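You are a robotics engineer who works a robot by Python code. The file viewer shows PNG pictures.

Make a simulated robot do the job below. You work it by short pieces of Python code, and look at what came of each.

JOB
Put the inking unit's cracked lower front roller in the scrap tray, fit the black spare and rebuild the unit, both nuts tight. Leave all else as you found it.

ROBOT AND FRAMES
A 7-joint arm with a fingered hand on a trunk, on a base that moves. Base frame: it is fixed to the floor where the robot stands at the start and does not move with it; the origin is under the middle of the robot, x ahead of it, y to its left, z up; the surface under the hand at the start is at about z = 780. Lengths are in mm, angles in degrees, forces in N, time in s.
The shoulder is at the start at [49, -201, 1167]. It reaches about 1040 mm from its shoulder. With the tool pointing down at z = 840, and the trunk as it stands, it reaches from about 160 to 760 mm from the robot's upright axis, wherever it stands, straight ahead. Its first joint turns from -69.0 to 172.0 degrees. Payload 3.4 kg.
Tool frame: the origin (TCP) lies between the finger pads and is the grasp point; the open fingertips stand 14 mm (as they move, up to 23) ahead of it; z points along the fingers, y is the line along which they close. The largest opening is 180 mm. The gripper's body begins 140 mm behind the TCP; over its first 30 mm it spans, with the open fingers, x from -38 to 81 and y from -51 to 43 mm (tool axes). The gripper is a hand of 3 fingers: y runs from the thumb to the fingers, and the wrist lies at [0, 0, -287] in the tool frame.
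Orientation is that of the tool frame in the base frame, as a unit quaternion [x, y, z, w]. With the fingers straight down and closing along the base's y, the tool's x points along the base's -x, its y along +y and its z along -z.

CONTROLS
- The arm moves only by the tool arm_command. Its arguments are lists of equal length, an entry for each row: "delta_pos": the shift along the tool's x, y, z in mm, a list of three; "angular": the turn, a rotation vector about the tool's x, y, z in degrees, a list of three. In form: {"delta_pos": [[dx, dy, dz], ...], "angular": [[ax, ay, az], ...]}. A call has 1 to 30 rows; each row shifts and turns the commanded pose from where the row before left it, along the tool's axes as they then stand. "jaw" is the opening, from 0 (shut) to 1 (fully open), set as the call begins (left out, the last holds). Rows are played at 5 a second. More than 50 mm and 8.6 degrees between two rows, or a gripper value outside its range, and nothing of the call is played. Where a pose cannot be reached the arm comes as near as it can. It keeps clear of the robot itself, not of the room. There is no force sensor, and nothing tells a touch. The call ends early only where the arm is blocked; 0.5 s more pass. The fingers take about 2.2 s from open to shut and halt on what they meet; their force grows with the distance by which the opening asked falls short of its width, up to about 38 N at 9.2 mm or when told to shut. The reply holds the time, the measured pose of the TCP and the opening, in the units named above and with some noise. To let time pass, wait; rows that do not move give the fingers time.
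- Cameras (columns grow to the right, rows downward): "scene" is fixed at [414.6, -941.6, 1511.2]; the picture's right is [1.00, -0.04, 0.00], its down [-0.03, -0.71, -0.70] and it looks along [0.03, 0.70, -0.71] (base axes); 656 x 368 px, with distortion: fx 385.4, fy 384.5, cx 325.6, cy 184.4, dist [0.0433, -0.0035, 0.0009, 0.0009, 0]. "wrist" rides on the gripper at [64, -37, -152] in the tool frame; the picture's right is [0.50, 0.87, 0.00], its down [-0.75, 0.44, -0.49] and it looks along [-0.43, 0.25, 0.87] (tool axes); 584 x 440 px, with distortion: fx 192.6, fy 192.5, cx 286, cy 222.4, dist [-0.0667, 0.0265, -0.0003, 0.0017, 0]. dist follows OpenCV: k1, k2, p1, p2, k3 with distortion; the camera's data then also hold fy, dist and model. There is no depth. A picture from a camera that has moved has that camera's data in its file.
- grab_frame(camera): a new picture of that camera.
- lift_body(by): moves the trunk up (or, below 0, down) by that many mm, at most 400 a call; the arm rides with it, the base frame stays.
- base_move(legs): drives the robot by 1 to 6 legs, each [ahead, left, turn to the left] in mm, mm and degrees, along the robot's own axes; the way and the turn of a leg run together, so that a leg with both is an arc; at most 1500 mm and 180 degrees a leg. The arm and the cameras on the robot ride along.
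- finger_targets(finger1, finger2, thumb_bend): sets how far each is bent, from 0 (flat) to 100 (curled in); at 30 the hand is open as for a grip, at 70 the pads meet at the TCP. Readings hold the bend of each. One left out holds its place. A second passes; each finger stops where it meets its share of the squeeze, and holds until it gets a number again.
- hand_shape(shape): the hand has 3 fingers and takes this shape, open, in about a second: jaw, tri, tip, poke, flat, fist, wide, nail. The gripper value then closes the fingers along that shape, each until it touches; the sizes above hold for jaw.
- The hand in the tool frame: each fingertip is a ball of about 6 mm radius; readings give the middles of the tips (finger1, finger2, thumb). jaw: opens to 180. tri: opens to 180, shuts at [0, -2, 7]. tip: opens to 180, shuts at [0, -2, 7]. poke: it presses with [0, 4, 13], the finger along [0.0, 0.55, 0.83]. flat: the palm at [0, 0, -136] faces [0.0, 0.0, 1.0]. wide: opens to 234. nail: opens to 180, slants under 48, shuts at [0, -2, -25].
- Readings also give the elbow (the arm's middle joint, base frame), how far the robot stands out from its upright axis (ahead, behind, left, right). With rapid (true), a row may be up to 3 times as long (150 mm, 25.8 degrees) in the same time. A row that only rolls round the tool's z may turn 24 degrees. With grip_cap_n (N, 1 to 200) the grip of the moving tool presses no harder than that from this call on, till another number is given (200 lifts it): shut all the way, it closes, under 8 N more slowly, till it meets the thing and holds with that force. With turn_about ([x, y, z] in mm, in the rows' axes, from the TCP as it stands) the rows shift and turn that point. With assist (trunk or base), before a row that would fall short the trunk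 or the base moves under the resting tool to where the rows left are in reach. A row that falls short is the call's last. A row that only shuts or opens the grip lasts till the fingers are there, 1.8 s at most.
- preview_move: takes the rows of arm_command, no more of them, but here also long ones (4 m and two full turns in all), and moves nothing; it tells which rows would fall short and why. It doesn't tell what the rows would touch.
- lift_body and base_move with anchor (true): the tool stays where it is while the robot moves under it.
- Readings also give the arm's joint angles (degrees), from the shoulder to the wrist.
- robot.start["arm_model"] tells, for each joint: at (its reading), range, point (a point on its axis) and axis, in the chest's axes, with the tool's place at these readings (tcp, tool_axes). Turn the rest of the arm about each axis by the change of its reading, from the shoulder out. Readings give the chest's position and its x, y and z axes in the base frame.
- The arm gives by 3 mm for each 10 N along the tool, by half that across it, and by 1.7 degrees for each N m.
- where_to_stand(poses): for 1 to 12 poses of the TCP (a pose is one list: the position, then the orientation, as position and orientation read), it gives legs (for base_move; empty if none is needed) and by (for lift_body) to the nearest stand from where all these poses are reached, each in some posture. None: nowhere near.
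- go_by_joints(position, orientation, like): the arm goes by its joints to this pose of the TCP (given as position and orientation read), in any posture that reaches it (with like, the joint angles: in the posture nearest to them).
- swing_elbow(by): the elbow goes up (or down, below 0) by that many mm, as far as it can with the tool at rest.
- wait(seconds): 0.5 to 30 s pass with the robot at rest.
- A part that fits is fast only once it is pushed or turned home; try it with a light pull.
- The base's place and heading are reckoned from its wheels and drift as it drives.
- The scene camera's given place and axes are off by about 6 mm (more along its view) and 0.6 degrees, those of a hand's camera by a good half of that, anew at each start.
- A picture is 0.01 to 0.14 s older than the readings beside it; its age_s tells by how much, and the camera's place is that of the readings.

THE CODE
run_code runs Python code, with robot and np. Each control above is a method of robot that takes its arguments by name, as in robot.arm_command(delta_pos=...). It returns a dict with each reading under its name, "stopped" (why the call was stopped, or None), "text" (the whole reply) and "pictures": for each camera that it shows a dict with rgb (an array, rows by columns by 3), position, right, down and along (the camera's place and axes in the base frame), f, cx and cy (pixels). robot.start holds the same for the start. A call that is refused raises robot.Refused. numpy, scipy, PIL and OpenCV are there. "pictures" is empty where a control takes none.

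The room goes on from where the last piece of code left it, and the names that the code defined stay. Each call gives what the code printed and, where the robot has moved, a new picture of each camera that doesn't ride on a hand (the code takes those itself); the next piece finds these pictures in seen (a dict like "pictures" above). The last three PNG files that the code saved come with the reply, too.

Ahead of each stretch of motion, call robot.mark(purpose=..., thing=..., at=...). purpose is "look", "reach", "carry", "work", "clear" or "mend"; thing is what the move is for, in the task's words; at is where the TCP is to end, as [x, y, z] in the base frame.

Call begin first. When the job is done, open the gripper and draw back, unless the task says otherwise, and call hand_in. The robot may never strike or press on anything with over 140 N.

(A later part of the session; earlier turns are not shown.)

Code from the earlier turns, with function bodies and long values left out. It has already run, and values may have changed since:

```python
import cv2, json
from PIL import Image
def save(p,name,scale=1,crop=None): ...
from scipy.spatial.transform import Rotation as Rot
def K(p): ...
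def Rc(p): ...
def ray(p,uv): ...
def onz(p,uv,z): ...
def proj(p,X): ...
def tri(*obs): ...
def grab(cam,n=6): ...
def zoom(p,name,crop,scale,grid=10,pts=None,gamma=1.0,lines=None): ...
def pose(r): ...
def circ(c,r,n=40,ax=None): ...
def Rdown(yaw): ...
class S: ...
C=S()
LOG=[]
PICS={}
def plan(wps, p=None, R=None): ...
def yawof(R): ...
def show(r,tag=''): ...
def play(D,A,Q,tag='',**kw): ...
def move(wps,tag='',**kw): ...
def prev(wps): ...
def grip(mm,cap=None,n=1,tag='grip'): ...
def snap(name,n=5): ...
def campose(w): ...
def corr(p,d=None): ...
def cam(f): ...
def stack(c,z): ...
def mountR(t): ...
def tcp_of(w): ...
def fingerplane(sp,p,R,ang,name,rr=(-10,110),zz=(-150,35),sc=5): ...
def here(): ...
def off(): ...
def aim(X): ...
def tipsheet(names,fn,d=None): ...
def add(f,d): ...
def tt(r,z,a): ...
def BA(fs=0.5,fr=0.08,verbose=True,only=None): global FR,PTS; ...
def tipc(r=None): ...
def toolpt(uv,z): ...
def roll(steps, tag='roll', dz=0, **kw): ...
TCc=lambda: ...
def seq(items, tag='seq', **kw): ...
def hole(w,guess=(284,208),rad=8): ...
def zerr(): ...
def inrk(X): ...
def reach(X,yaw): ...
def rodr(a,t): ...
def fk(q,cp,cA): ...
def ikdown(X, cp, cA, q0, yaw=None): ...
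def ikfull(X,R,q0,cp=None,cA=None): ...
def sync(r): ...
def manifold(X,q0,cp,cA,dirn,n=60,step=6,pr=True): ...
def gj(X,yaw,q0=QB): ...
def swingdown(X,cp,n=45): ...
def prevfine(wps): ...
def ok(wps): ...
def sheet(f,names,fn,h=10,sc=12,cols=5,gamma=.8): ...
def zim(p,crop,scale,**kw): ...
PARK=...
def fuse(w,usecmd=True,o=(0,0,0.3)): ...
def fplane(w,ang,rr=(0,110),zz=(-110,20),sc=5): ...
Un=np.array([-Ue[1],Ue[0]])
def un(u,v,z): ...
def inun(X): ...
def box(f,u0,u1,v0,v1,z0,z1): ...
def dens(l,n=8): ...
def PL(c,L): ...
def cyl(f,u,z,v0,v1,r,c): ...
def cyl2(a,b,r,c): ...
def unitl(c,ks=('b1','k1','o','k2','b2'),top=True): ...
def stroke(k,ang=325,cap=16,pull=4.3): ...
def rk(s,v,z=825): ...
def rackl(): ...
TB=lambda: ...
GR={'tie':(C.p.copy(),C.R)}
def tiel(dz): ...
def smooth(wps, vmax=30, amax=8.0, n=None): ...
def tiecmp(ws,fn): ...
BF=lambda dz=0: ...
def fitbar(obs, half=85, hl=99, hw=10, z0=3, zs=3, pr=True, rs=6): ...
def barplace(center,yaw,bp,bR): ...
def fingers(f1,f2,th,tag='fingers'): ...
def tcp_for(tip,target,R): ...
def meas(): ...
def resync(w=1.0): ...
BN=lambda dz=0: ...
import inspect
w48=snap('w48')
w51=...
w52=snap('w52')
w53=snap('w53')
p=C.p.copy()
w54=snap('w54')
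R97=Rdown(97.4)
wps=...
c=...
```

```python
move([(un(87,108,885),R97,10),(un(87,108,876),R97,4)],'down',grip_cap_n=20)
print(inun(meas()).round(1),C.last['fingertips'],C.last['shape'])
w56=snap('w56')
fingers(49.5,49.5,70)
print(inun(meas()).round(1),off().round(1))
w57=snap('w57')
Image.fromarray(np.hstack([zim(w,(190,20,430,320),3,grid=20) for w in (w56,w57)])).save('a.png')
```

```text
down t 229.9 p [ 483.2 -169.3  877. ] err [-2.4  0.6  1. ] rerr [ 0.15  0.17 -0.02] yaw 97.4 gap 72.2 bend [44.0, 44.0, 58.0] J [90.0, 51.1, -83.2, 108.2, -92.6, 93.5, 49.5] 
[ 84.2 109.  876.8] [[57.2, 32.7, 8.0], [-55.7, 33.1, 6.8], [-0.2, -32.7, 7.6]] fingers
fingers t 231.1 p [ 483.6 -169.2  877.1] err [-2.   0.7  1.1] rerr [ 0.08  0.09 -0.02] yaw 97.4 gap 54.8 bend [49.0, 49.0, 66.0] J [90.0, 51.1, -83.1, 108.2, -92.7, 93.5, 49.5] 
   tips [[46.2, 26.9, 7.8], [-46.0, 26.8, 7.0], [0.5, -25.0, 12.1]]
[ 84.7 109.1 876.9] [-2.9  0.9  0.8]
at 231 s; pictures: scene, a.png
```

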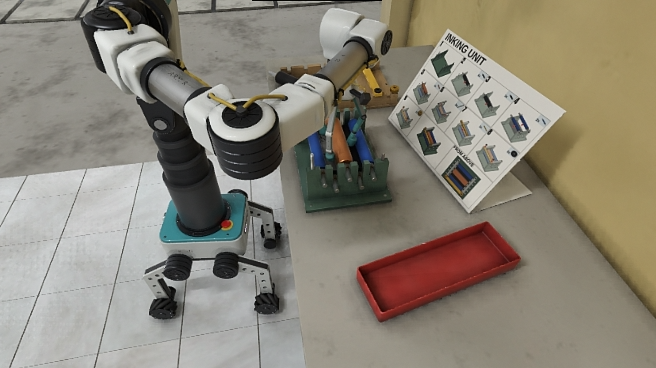

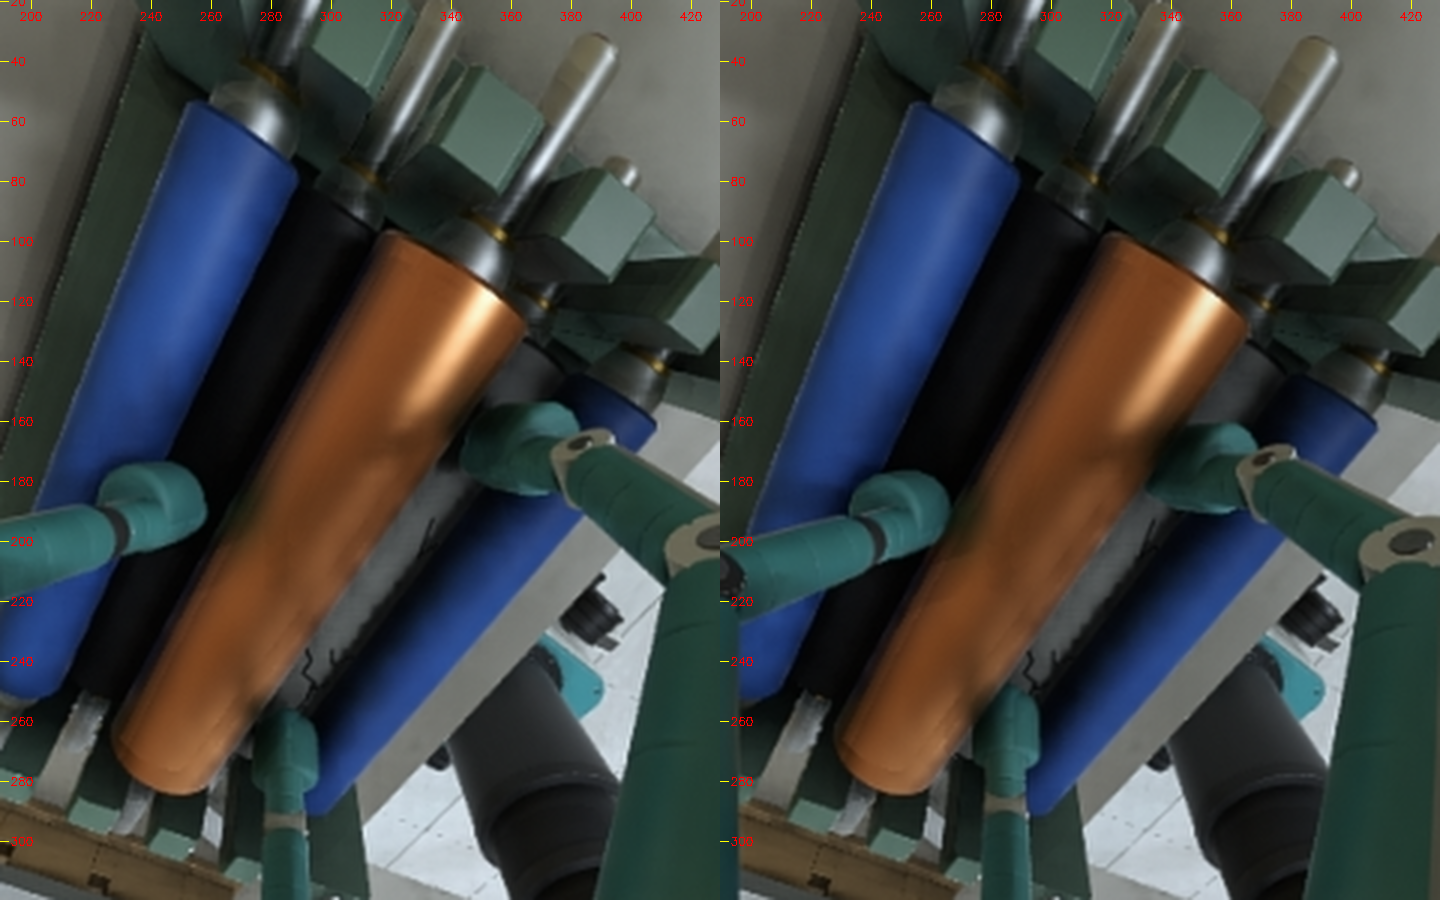

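```python
GR['o']=(C.p.copy(),C.R,meas())
robot.mark(purpose='carry',thing='orange roller',at=list(map(float,un(250,90,811))))
p=C.p.copy()
move([(p+[0,0,14],R97,3)],'lift')
print(inun(meas()).round(1),off().round(1),C.last['fingertips'])
w58=snap('w58')
Image.fromarray(np.hstack([zim(w,(190,20,430,320),3,grid=20) for w in (w57,w58)])).save('a.png')
```

```text
lift t 232.7 p [ 485.5 -170.3  891.2] err [-0.1 -0.4  1.2] rerr [ 0.24  0.1  -0.02] yaw 97.4 gap 56.2 bend [47.0, 47.0, 67.0] J [91.2, 51.0, -82.3, 107.9, -91.4, 94.9, 49.4] 
[ 86.9 107.9 891.5] [-0.2  0.2  1.8] [[49.2, 31.1, 6.8], [-48.7, 32.4, 7.8], [0.0, -21.0, 11.1]]
at 233 s; pictures: scene, a.png
```

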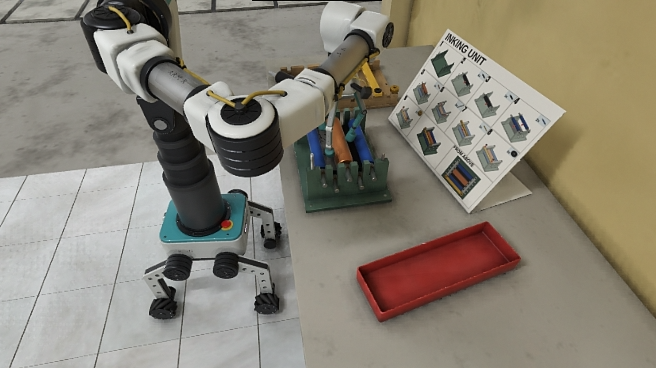

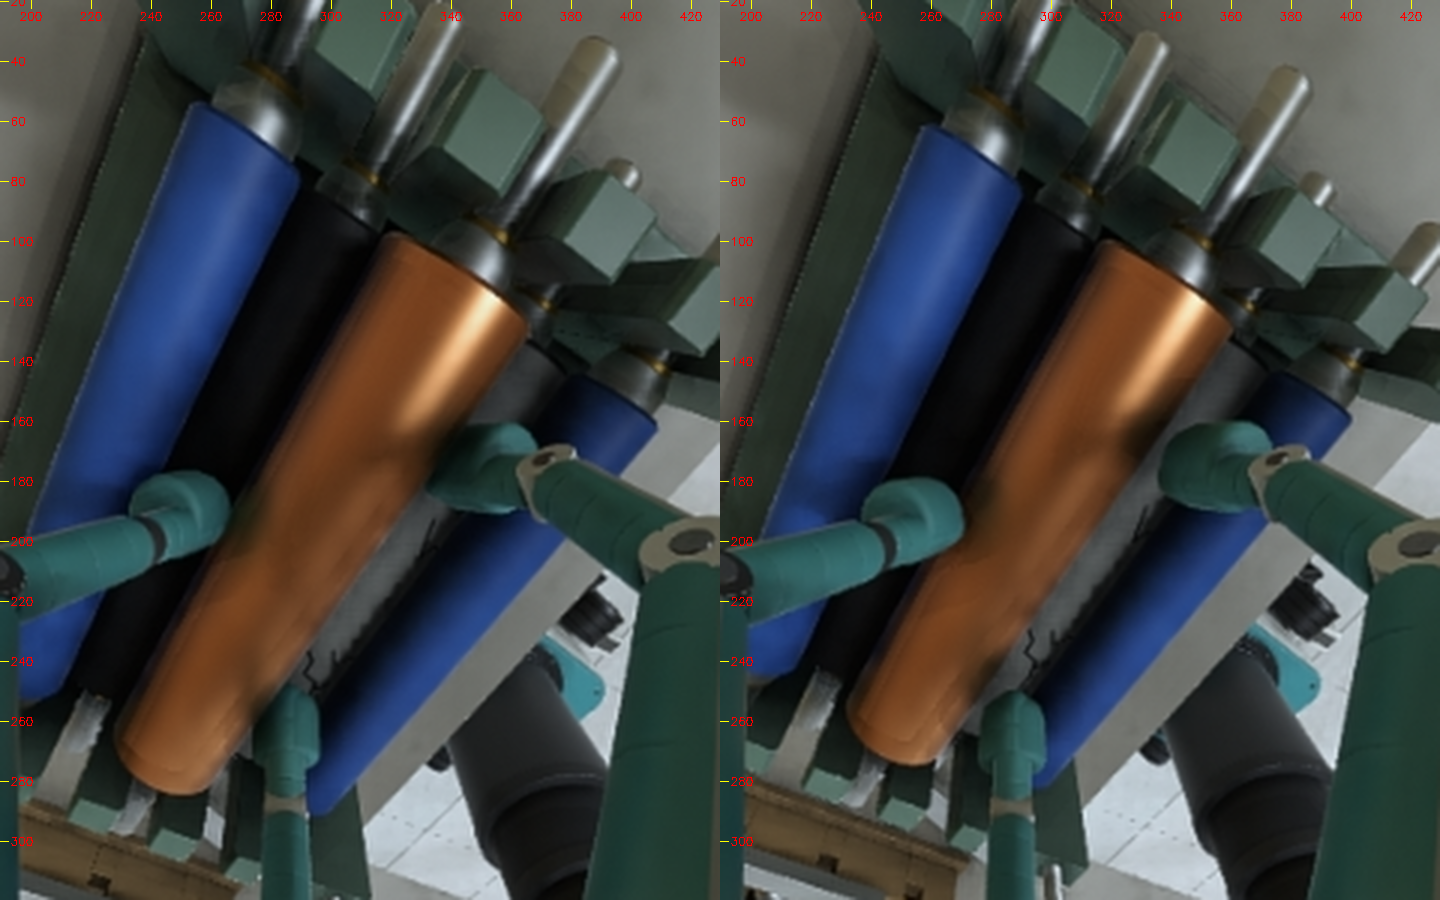

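```python
def roll_lines(c,u,z,r): return cyl(un,u,z,22,198,r,c)+cyl(un,u,z,-29,251,6,c)
ims=[]
for w,dz in((w57,0),(w58,0),(w58,14)):
    c=cam(fuse(w,False));ims.append(zim(c,(200,10,420,320),3,grid=20,lines=PL(c,roll_lines(c,84.5,869.5+dz,22))))
Image.fromarray(np.hstack(ims)).save('a.png')
s17=grab('scene',8)
zoom(s17,'b.png',(290,100,410,220),8,grid=20)
r=robot.grab_frame(camera='wrist');print(r['text'])
```

```text
taken
at 233 s; pictures: a.png, b.png
```

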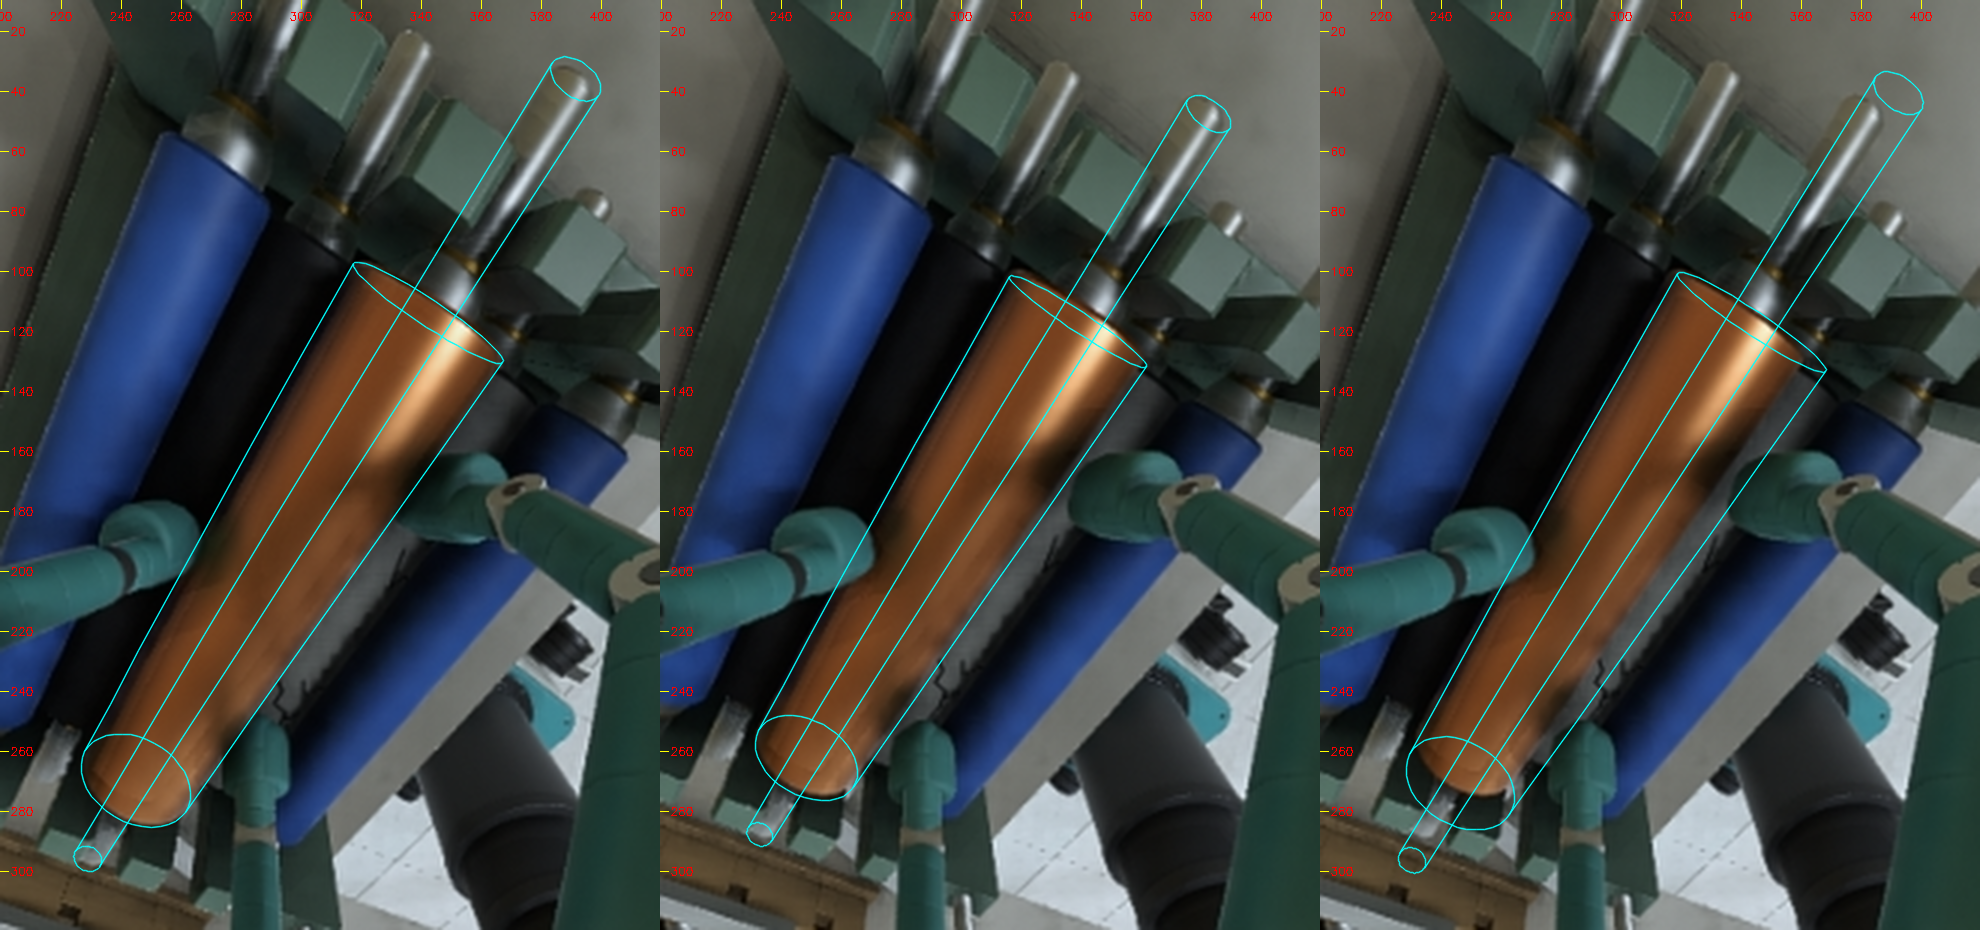

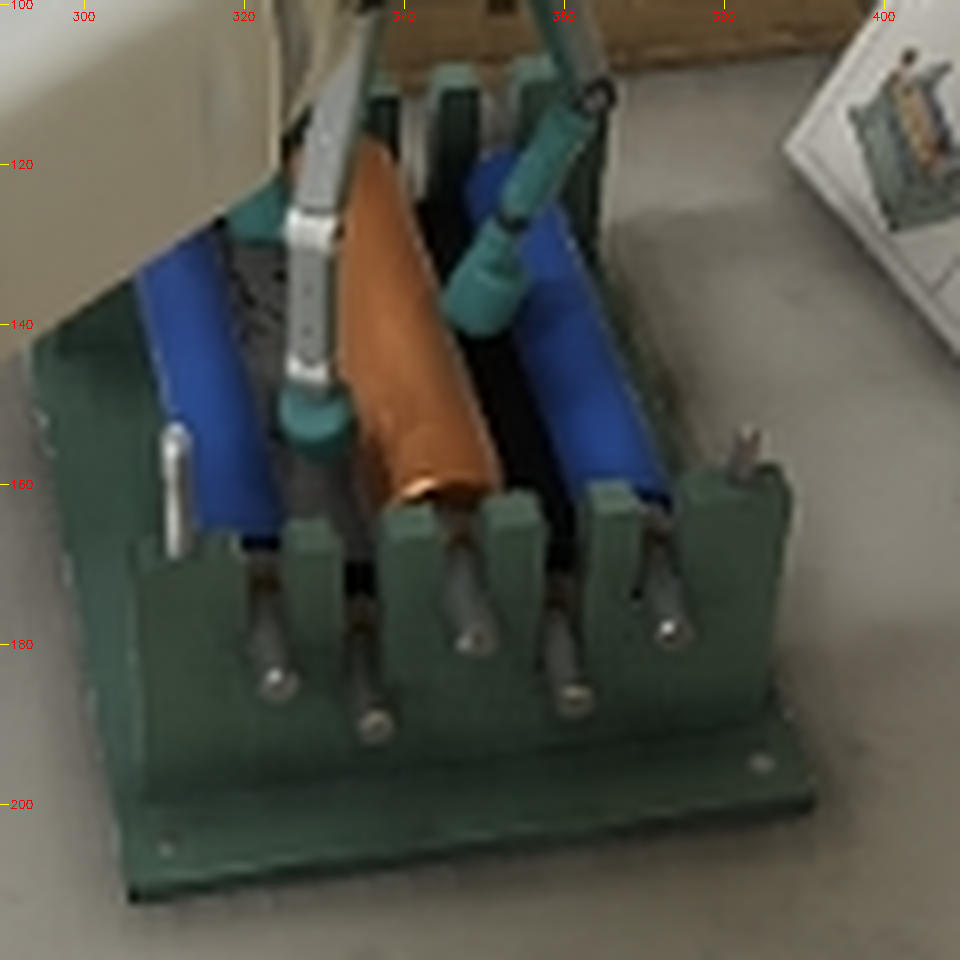

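```python
r=robot.preview_move(delta_pos=[[0,0,0]],angular=[[0,0,0]]);print(r['text'])
w59=snap('w59',8)
Image.fromarray(np.vstack([np.hstack([zim(w,(310,145,390,205),7,grid=10,gamma=.7) for w in (w56,w57,w59)]),np.hstack([zim(w,(250,225,330,305),7,grid=10,gamma=.7) for w in (w56,w57,w59)]),np.hstack([zim(w,(215,165,295,215),7,grid=10,gamma=.7) for w in (w56,w57,w59)])])).save('a.png')
print(json.dumps(robot.start.get('arm_model'))[:300]); print(robot.start.keys())
```

```text
every row is in reach
fingertips at the last pose, as now bent (base frame): [[459.0, -223.0, 883.0], [445.0, -126.0, 882.0], [504.0, -167.0, 879.0]]
{"at": [11.22, 115.57, 5.49, 115.23, -62.38, 89.18, 114.98], "range": [[-66.0, 170.0], [-23.0, 147.0], [-147.0, 147.0], [2.0, 144.0], [-164.0, 164.0], [-115.0, 115.0], [-172.0, 172.0]], "point": [[17.6, -119.5, 1.1], [17.5, -194.4, 1.5], [7.7, -298.3, 51.0], [15.5, -539.2, 175.3], [128.9, -516.9, 19
dict_keys(['stopped', 'text', 't', 'position', 'orientation', 'finger_gap', 'shape', 'bend', 'fingertips', 'joint angles', 'elbow', 'trunk travel left (down, up)', 'robot x, y, heading', 'stands out', 'chest position', 'chest axes', 'pictures', 'arm_model'])
at 233 s; pictures: scene, a.png
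```

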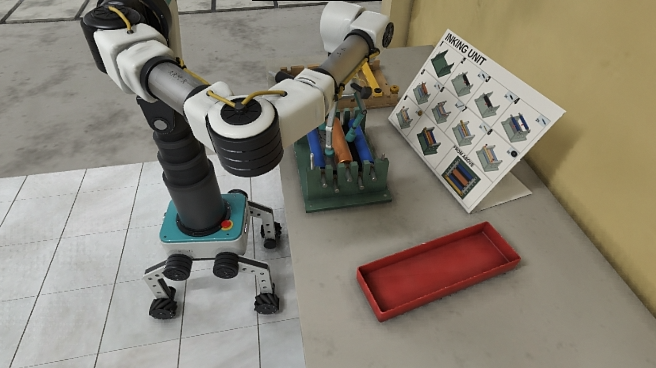

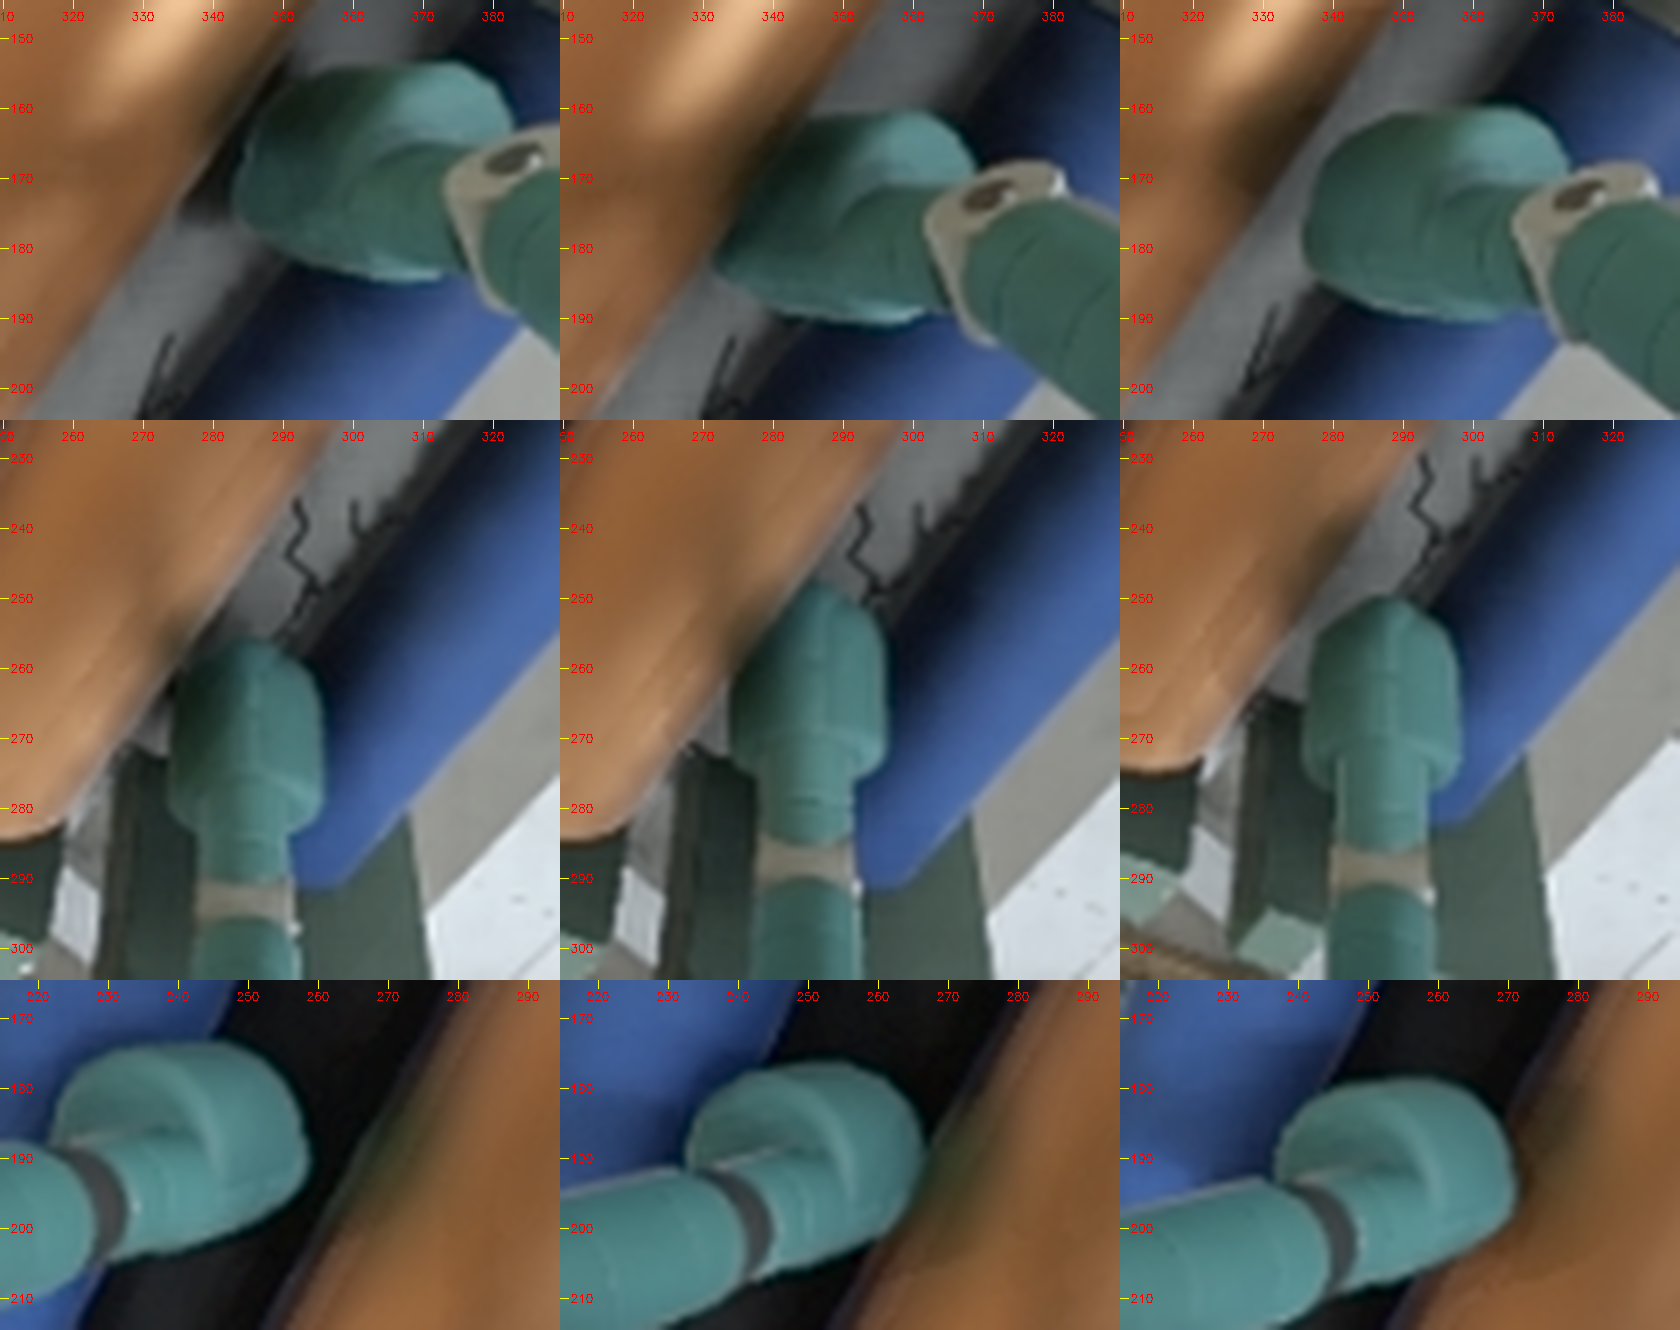

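```python
r=robot.wait(seconds=1.0);show(r,'wait');print(r['fingertips'],inun(meas()).round(1))
print([ (t[0],t[4].split('fingertips')[1].split('\n')[0]) for t in LOG[-45:]])
```

```text
wait t 233.7 p [ 484.2 -169.   891.3] err [-1.4  0.9  1.3] rerr [ 0.25 -0.07 -0.02] yaw 97.4 gap 51.9 bend [49.0, 49.0, 67.0] J [91.1, 51.0, -82.3, 108.0, -91.6, 94.8, 49.4] 
[[47.7, 27.7, 6.3], [-46.9, 27.5, 7.4], [0.0, -21.0, 11.1]] [ 86.4 108.8 891.3]
[('unscrew', ': [[17.3, 9.0, 8.1], [-13.0, 10.0, 5.7], [-1.3, -16.3, 6.9]]'), ('lift', ': [[17.3, 9.0, 8.1], [-12.8, 9.6, 5.7], [-1.3, -16.3, 6.9]]'), ('toPost2', ': [[16.4, 11.4, 6.9], [-13.7, 10.5, 5.7], [-0.6, -14.8, 6.5]]'), ('set', ': [[16.4, 11.4, 6.9], [-13.7, 10.5, 5.7], [-0.6, -14.8, 6.5]]'), ('set', ': [[16.4, 11.4, 6.9], [-13.7, 10.5, 5.7], [-0.6, -14.8, 6.5]]'), ('set', ': [[16.4, 11.4, 6.9], [-13.7, 10.5, 5.7], [-0.6, -14.8, 6.5]]'), ('release', ': [[25.0, 14.6, 6.9], [-23.0, 14.6, 6.8], [-0.2, -28.0, 6.4]]'), ('toTie', ': [[30.3, 17.0, 7.1], [-29.1, 17.4, 6.9], [-0.7, -33.8, 6.8]]'), ('down', ': [[32.1, 18.6, 7.3], [-33.6, 18.9, 7.1], [-0.4, -38.8, 6.7]]'), ('grip', ': [[5.3, 8.6, 4.3], [-5.6, 8.7, 4.7], [0.3, -22.1, 6.3]]'), ('lift', ': [[4.8, 8.4, 3.3], [-5.6, 8.7, 4.7], [0.2, -23.6, 6.2]]'), ('lift', ': [[4.1, 8.7, 3.9], [-5.6, 8.7, 4.7], [0.0, -22.2, 6.6]]'), ('tie', ': [[4.1, 8.7, 3.9], [-4.1, 8.4, 3.6], [0.0, -22.2, 6.6]]'), ('set', ': [[4.1, 8.7, 3.9], [-4.1, 8.4, 3.6], [0.0, -22.2, 6.6]]'), ('set', ': [[4.1, 8.7, 3.9], [-4.1, 8.4, 3.6], [0.0, -22.2, 6.6]]'), ('grip', ': [[31.2, 17.7, 6.8], [-32.6, 18.8, 6.6], [0.4, -38.1, 6.0]]'), ('toBarF', ': [[47.9, 28.3, 7.7], [-48.3, 28.4, 6.9], [-0.2, -55.5, 7.4]]'), ('down', ': [[47.9, 28.3, 7.7], [-48.3, 28.4, 6.9], [-0.2, -55.5, 7.4]]'), ('grip', ': [[14.7, 13.5, 4.5], [-7.9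, 13.8, 4.9], [0.1, -12.9, 5.9]]'), ('lift', ': [[15.9, 12.4, 4.6], [-8.8, 11.7, 6.1], [0.8, -15.6, 6.4]]'), ('ease', ': [[15.9, 10.7, 4.5], [-8.7, 11.4, 5.2], [-0.1, -15.8, 6.9]]'), ('lift', ': [[17.8, 10.1, 5.0], [-8.7, 11.4, 5.2], [-0.1, -16.3, 7.3]]'), ('lift', ': [[16.8, 9.3, 3.6], [-8.2, 10.0, 5.7], [-0.1, -16.3, 7.3]]'), ('barF', ': [[12.7, 7.1, 6.6], [-13.1, 6.8, 7.8], [-0.2, -14.3, 7.2]]'), ('toBar', ': [[61.3, 36.3, 6.2], [-61.8, 35.7, 7.1], [0.3, 8.6, 0.5]]'), ('press', ': [[61.3, 36.3, 6.2], [-61.8, 35.7, 7.1], [0.3, 8.6, 0.5]]'), ('press', ': [[62.9, 36.1, 6.4], [-61.8, 35.7, 7.1], [0.3, 8.6, 0.5]]'), ('drag', ': [[62.7, 35.7, 8.3], [-63.9, 41.6, 6.8], [0.3, 8.6, 0.5]]'), ('toEnd', ': [[62.7, 35.7, 8.3], [-63.9, 41.6, 6.8], [0.3, 8.6, 0.5]]'), ('push', ': [[59.2, 41.8, 6.4], [-63.9, 41.6, 6.8], [0.3, 8.6, 0.5]]'), ('toFront', ': [[61.5, 35.6, 8.3], [-63.9, 41.6, 6.8], [0.3, 8.6, 0.5]]'), ('push', ': [[66.2, 35.9, 4.9], [-63.9, 41.6, 6.8], [0.3, 8.6, 0.5]]'), ('up', ': [[60.7, 35.1, 8.1], [-63.9, 41.6, 6.8], [0.3, 8.6, 0.5]]'), ('toBarN', ': [[35.2, 19.5, 7.5], [-33.8, 20.1, 6.8], [0.5, -26.5, 8.0]]'), ('down', ': [[35.2, 19.5, 7.5], [-33.8, 20.1, 6.8], [0.5, -26.5, 8.0]]'), ('side', ': [[34.9, 20.6, 7.3], [-35.4, 21.9, 8.0], [0.5, -26.5, 8.0]]'), ('lift1', ': [[36.0, 19.7, 8.0], [-35.4, 20.3, 7.1], [-0.2, -9.2, 7.1]]'), ('lift2', ': [[36.0, 19.7, 8.0], [-35.3, 19.5, 6.9], [0.1, -10.2, 6.8]]'), ('carry', ': [[36.0, 19.7, 8.0], [-35.3, 19.5, 6.9], [0.1, -10.2, 6.8]]'), ('down', ': [[36.0, 19.7, 8.0], [-35.3, 19.5, 6.9], [0.1, -10.2, 6.8]]'), ('down', ': [[35.6, 19.3, 8.0], [-33.6, 18.8, 6.9], [0.1, -10.2, 6.8]]'), ('ease', ': [[35.6, 19.3, 8.0], [-33.6, 18.8, 6.9], [0.1, -10.2, 6.8]]'), ('to orange', ': [[57.2, 32.7, 8.0], [-55.7, 33.1, 6.8], [-0.2, -32.7, 7.6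]]'), ('down', ': [[57.2, 32.7, 8.0], [-55.7, 33.1, 6.8], [-0.2, -32.7, 7.6]]'), ('lift', ': [[49.2, 31.1, 6.8], [-48.7, 32.4, 7.8], [0.0, -21.0, 11.1]]')]
at 234 s; pictures: scene
```

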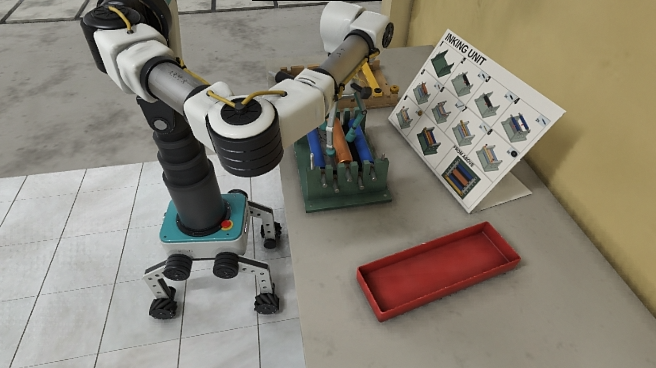

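```python
robot.mark(purpose='mend',thing='orange roller',at=list(map(float,un(84.5,110,873))))
fingers(45,45,59)
move([(un(86,109,878),R97,7),(un(86,109,872),R97,3)],'down',grip_cap_n=32)
print(inun(meas()).round(1),off().round(1),C.last['fingertips'])
fingers(52,52,80)
print(inun(meas()).round(1),off().round(1))
r=robot.wait(seconds=0.5);show(r,'wait');print(r['fingertips'],inun(meas()).round(1))
w60=snap('w60')
c=cam(fuse(w60,False));zoom(c,'a.png',(200,10,420,320),3,grid=20,lines=PL(c,roll_lines(c,84.5,869.5,22)))
```

```text
fingers t 234.7 p [ 484.  -168.4  891.7] err [-1.6  1.5  1.7] rerr [ 0.16  0.01 -0.18] yaw 97.2 gap 68.2 bend [45.0, 45.0, 59.0] J [91.0, 51.0, -82.4, 108.0, -91.5, 94.9, 49.4] 
   tips [[54.5, 31.2, 6.5], [-54.3, 31.7, 6.9], [0.2, -31.7, 8.1]]
down t 235.9 p [ 481.6 -168.4  873.3] err [-2.8  0.6  1.3] rerr [ 0.16  0.01 -0.18] yaw 97.2 gap 67.9 bend [45.0, 45.0, 59.0] J [90.4, 51.3, -84.4, 108.5, -92.6, 92.7, 49.7] 
[ 82.8 109.9 873.2] [-3.8  0.3  1.1] [[54.5, 31.2, 6.5], [-54.3, 31.7, 6.9], [0.6, -31.3, 6.8]]
fingers t 237.2 p [ 482.5 -169.2  871.9] err [-1.9 -0.2 -0.1] rerr [ 0.25 -0.07 -0.18] yaw 97.2 gap 48.9 bend [52.0, 51.0, 61.0] J [90.4, 51.3, -84.3, 108.6, -92.6, 92.5, 49.6] 
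   tips [[39.7, 24.1, 6.4], [-41.3, 24.5, 8.0], [-0.2, -26.0, 6.7]]
[ 83.5 109.4 872.3] [-3.1  0.3  0.6]
wait t 237.7 p [ 482.3 -169.3  871.9] err [-2.1 -0.3 -0.1] rerr [ 0.24  0.1  -0.02] yaw 97.4 gap 48.9 bend [52.0, 52.0, 61.0] J [90.4, 51.3, -84.3, 108.5, -92.6, 92.5, 49.6] 
[[39.7, 24.1, 6.4], [-41.3, 24.5, 8.0], [-0.2, -26.0, 6.7]] [ 83.6 109.8 872.1]
at 238 s; pictures: scene, a.png
```

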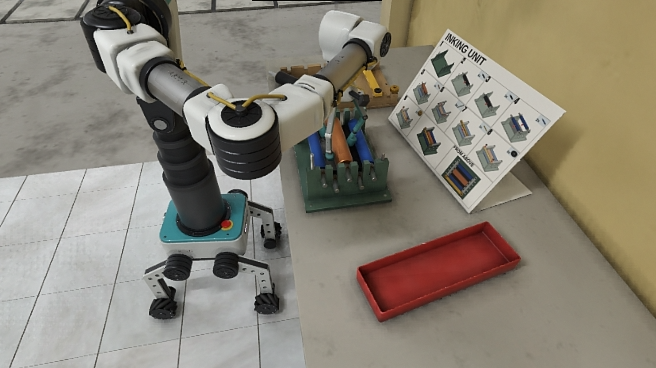

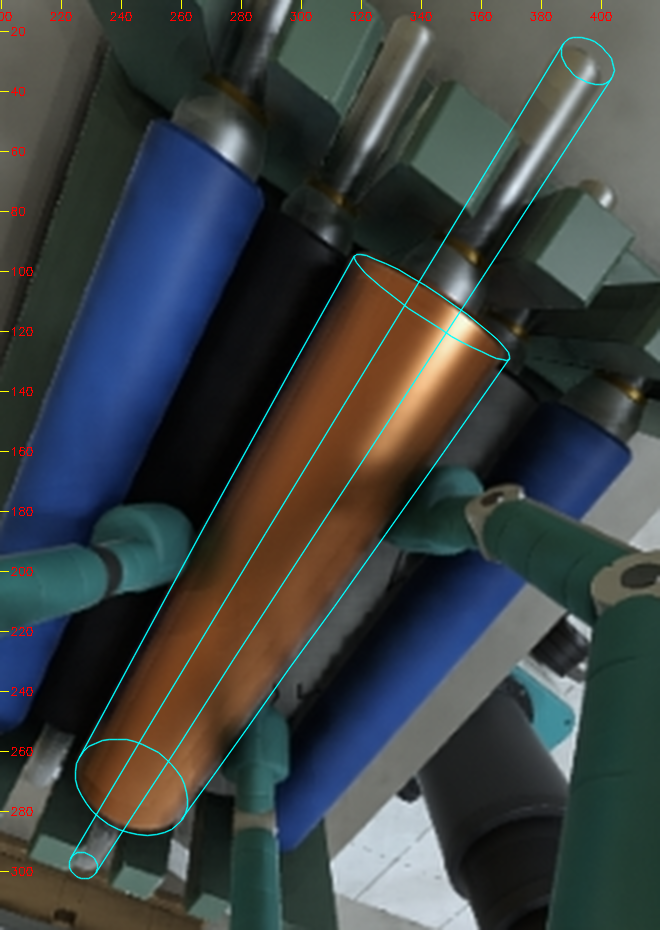

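```python
GR['o']=(C.p.copy(),C.R,meas())
robot.mark(purpose='carry',thing='orange roller',at=list(map(float,un(250,90,808))))
p=C.p.copy()
for dz in (6,15):
    move([(p+[0,0,dz],R97,3)],'lift')
    print(inun(meas()).round(1),off().round(1),C.last['fingertips'])
w61=snap('w61')
Image.fromarray(np.hstack([zim(w,(190,10,430,320),3,grid=20) for w in (w60,w61)])).save('a.png')
```

```text
lift t 238.4 p [ 482.  -169.4  875.1] err [-2.4 -0.4 -2.9] rerr [ 0.24  0.1  -0.02] yaw 97.4 gap 48.6 bend [52.0, 52.0, 61.0] J [90.6, 51.3, -84.1, 108.6, -92.3, 92.9, 49.8] 
[ 84.1 109.7 875.8] [-1.6  1.3 -1.6] [[39.1, 23.8, 6.3], [-41.3, 24.5, 8.0], [-0.1, -26.4, 8.3]]
lift t 239.6 p [ 482.4 -169.1  887. ] err [-2.  -0.1  0. ] rerr [ 0.24  0.1  -0.02] yaw 97.4 gap 48.8 bend [53.0, 52.0, 61.0] J [91.5, 51.3, -83.5, 108.6, -91.5, 94.0, 49.8] 
[ 83.  109.5 887.3] [-4.   0.3  0.6] [[39.1, 23.8, 6.3], [-41.3, 24.5, 8.0], [-0.1, -26.4, 8.3]]
at 240 s; pictures: scene, a.png
```

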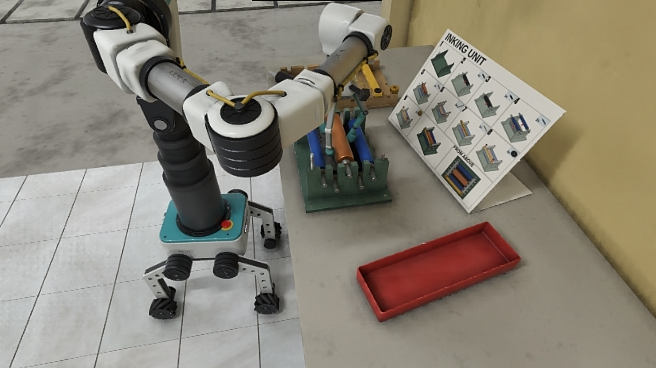

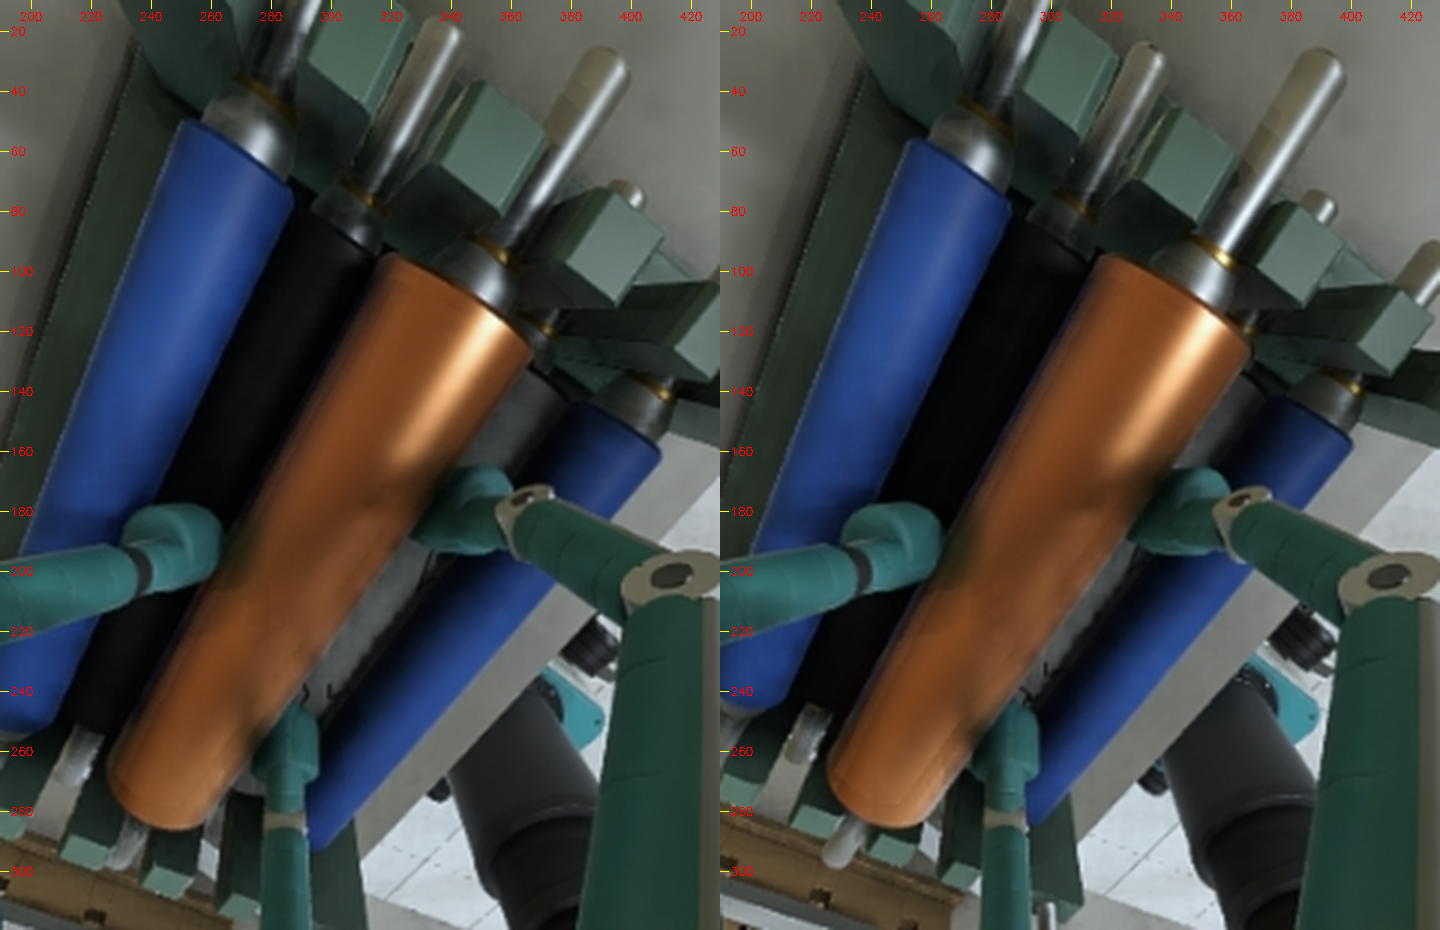

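```python
p=C.p.copy()
move([(np.r_[p[:2],908],R97,5)],'lift')
wps=smooth([(un(100,109,935),R97),(un(200,109,940),R97),(un(244,109,905),R97),(un(250,109,830),R97)],n=22)
print(max(np.linalg.norm(np.diff([w[0] for w in wps],axis=0),axis=1)), [inun(w[0]).round(0).tolist() for w in wps])
if ok(wps):
    move(wps,'carry')
    print(inun(meas()).round(1),off().round(1),C.last['fingertips'])
    w62=snap('w62')
    Image.fromarray(np.hstack([zim(w,(150,10,470,320),2,grid=20) for w in (w61,w62)])).save('a.png')
```

```text
lift t 241.1 p [ 480.6 -169.2  908.1] err [-3.8 -0.2  0.1] rerr [ 0.15  0.17 -0.18] yaw 97.2 gap 48.8 bend [53.0, 52.0, 61.0] J [93.1, 51.0, -82.4, 108.4, -89.7, 96.0, 50.0] 
21.24717516544812 [[86.0, 109.0, 910.0], [88.0, 109.0, 914.0], [90.0, 109.0, 922.0], [95.0, 109.0, 930.0], [101.0, 109.0, 935.0], [111.0, 109.0, 936.0], [125.0, 109.0, 938.0], [142.0, 109.0, 939.0], [162.0, 109.0, 939.0], [182.0, 109.0, 940.0], [200.0, 109.0, 940.0], [218.0, 109.0, 934.0], [235.0, 109.0, 920.0], [244.0, 109.0, 906.0], [246.0, 109.0, 893.0], [248.0, 109.0, 879.0], [249.0, 109.0, 866.0], [250.0, 109.0, 854.0], [250.0, 109.0, 844.0], [250.0, 109.0, 836.0], [250.0, 109.0, 832.0], [250.0, 109.0, 830.0]]
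22 every row is in reach

carry t 246.2 p [ 645.4 -147.9  827.9] err [-1.7  0.  -2.1] rerr [ 0.15  0.17 -0.18] yaw 97.2 gap 48.1 bend [53.0, 52.0, 61.0] J [89.0, 34.2, -85.8, 72.8, -95.4, 88.8, 31.1] 
[248.6 109.8 828.3] [-1.3  1.2 -1.3] [[38.4, 24.0, 7.2], [-40.2, 24.6, 8.2], [-0.1, -26.4, 8.3]]
at 246 s; pictures: scene, a.png
```

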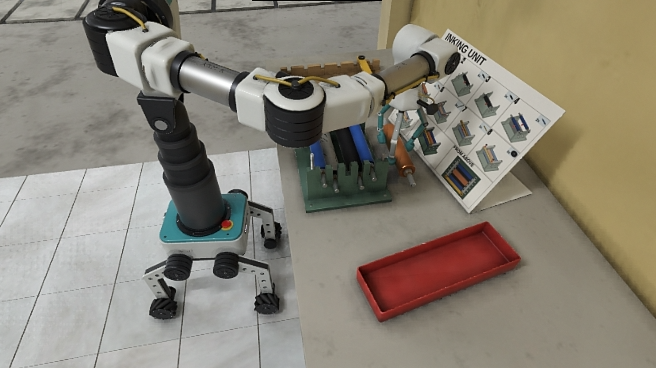

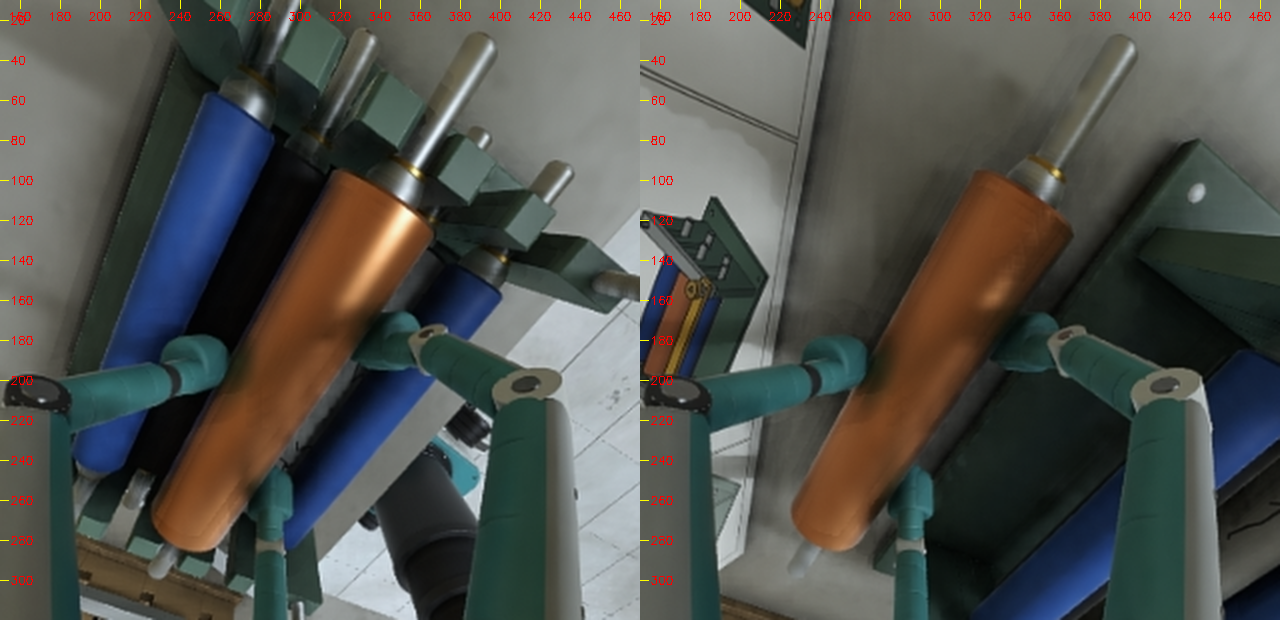

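```python
p=C.p.copy()
move([(np.r_[p[:2],812],R97,6),(np.r_[p[:2],806],R97,2)],'set')
print(inun(meas()).round(1),zerr(),C.last['fingertips'])
if zerr()<-0.3:
    move([(np.r_[p[:2],803.5],R97,1.5)],'set')
    print(inun(meas()).round(1),zerr(),C.last['fingertips'])
```

```text
set t 248.0 p [ 644.3 -145.3  807.6] err [-2.8  2.6  1.6] rerr [ 0.09 -0.08 -0.18] yaw 97.2 gap 50.2 bend [50.0, 50.0, 63.0] J [87.4, 33.8, -86.3, 72.2, -96.5, 87.0, 31.0] 
[248.1 112.4 807.9] 1.9437618207332434 [[41.2, 30.9, 7.2], [-40.7, 33.5, 5.4], [-0.3, -18.8, 6.2]]
at 248 s; pictures: scene
```

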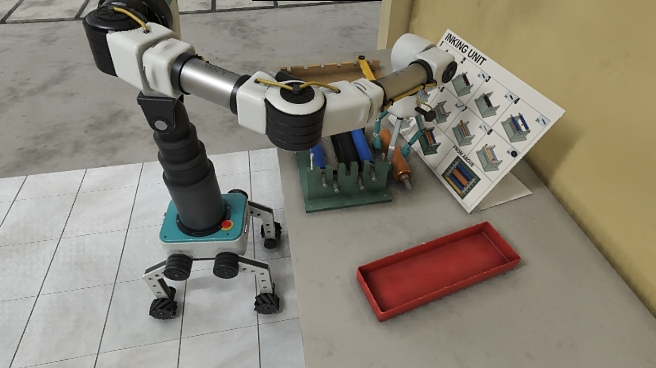

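```python
w63=snap('w63')
robot.mark(purpose='clear',thing='orange roller',at=list(map(float,C.p+[0,0,60])))
fingers(41,41,57)
w64=snap('w64',3)
r=robot.wait(seconds=1.0);show(r,'wait')
w65=snap('w65',3)
Image.fromarray(np.hstack([zim(w,(190,10,430,320),2,grid=20) for w in (w62,w63,w64,w65)])).save('a.png')
```

```text
fingers t 249.1 p [ 644.2 -146.8  806.6] err [-2.9  1.1  0.6] rerr [ 0.15  0.17 -0.18] yaw 97.2 gap 82.7 bend [41.0, 41.0, 56.0] J [87.2, 33.9, -86.3, 72.0, -96.4, 86.9, 30.8] 
   tips [[62.9, 36.4, 6.9], [-61.5, 36.6, 7.4], [0.5, -38.0, 7.3]]
wait t 250.1 p [ 644.1 -146.8  806.6] err [-3.   1.1  0.6] rerr [ 0.15  0.17 -0.18] yaw 97.2 gap 82.6 bend [41.0, 41.0, 56.0] J [87.2, 33.9, -86.3, 72.0, -96.4, 86.9, 30.8]
at 250 s; pictures: scene, a.png
```

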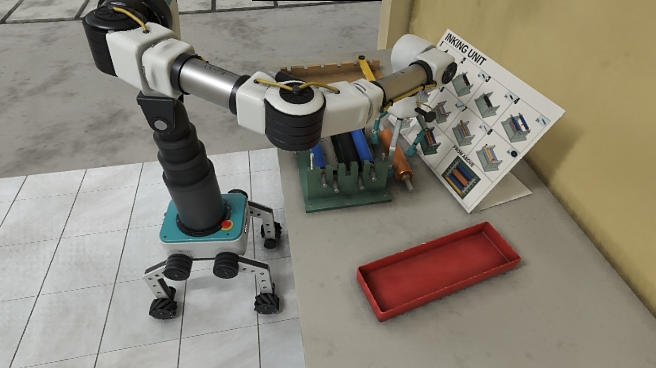

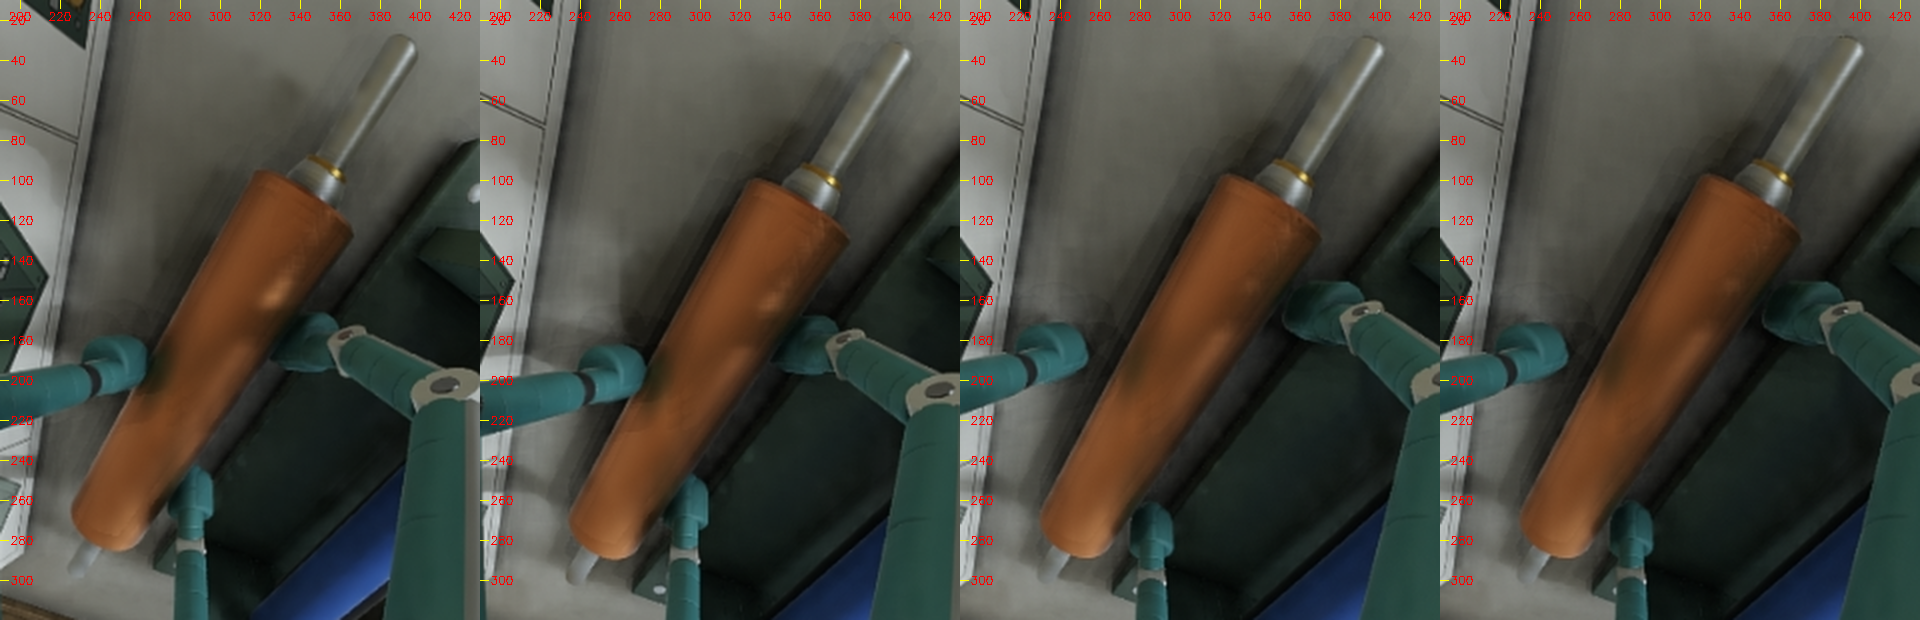

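```python
def Rtilt(th,yaw=97.4): return Rot.from_rotvec(np.r_[Un,0]*np.radians(-th))*Rdown(yaw)
PARK['o']=un(244.5,111,804)
R22=Rtilt(22);print(R22.as_matrix().round(2))
G1=un(24.5,110,860)-R22.apply([0,-1,3.5])
print(inun(G1))
p=C.p.copy()
wps=smooth([(np.r_[p[:2],870],R97),(un(190,110,925),Rtilt(4)),(un(70,110,935),Rtilt(17)),(G1+R22.apply([0,0,-45])+[2.5,0,-1],R22)],vmax=35)
ok(wps+[(G1,R22,20)])
```

```text
[[ 0.13 -0.92  0.37]
 [-0.99 -0.12  0.05]
 [ 0.   -0.37 -0.93]]
[ 22.3 110.  862.9]
16 every row is in reach
at 250 s; pictures: scene
```

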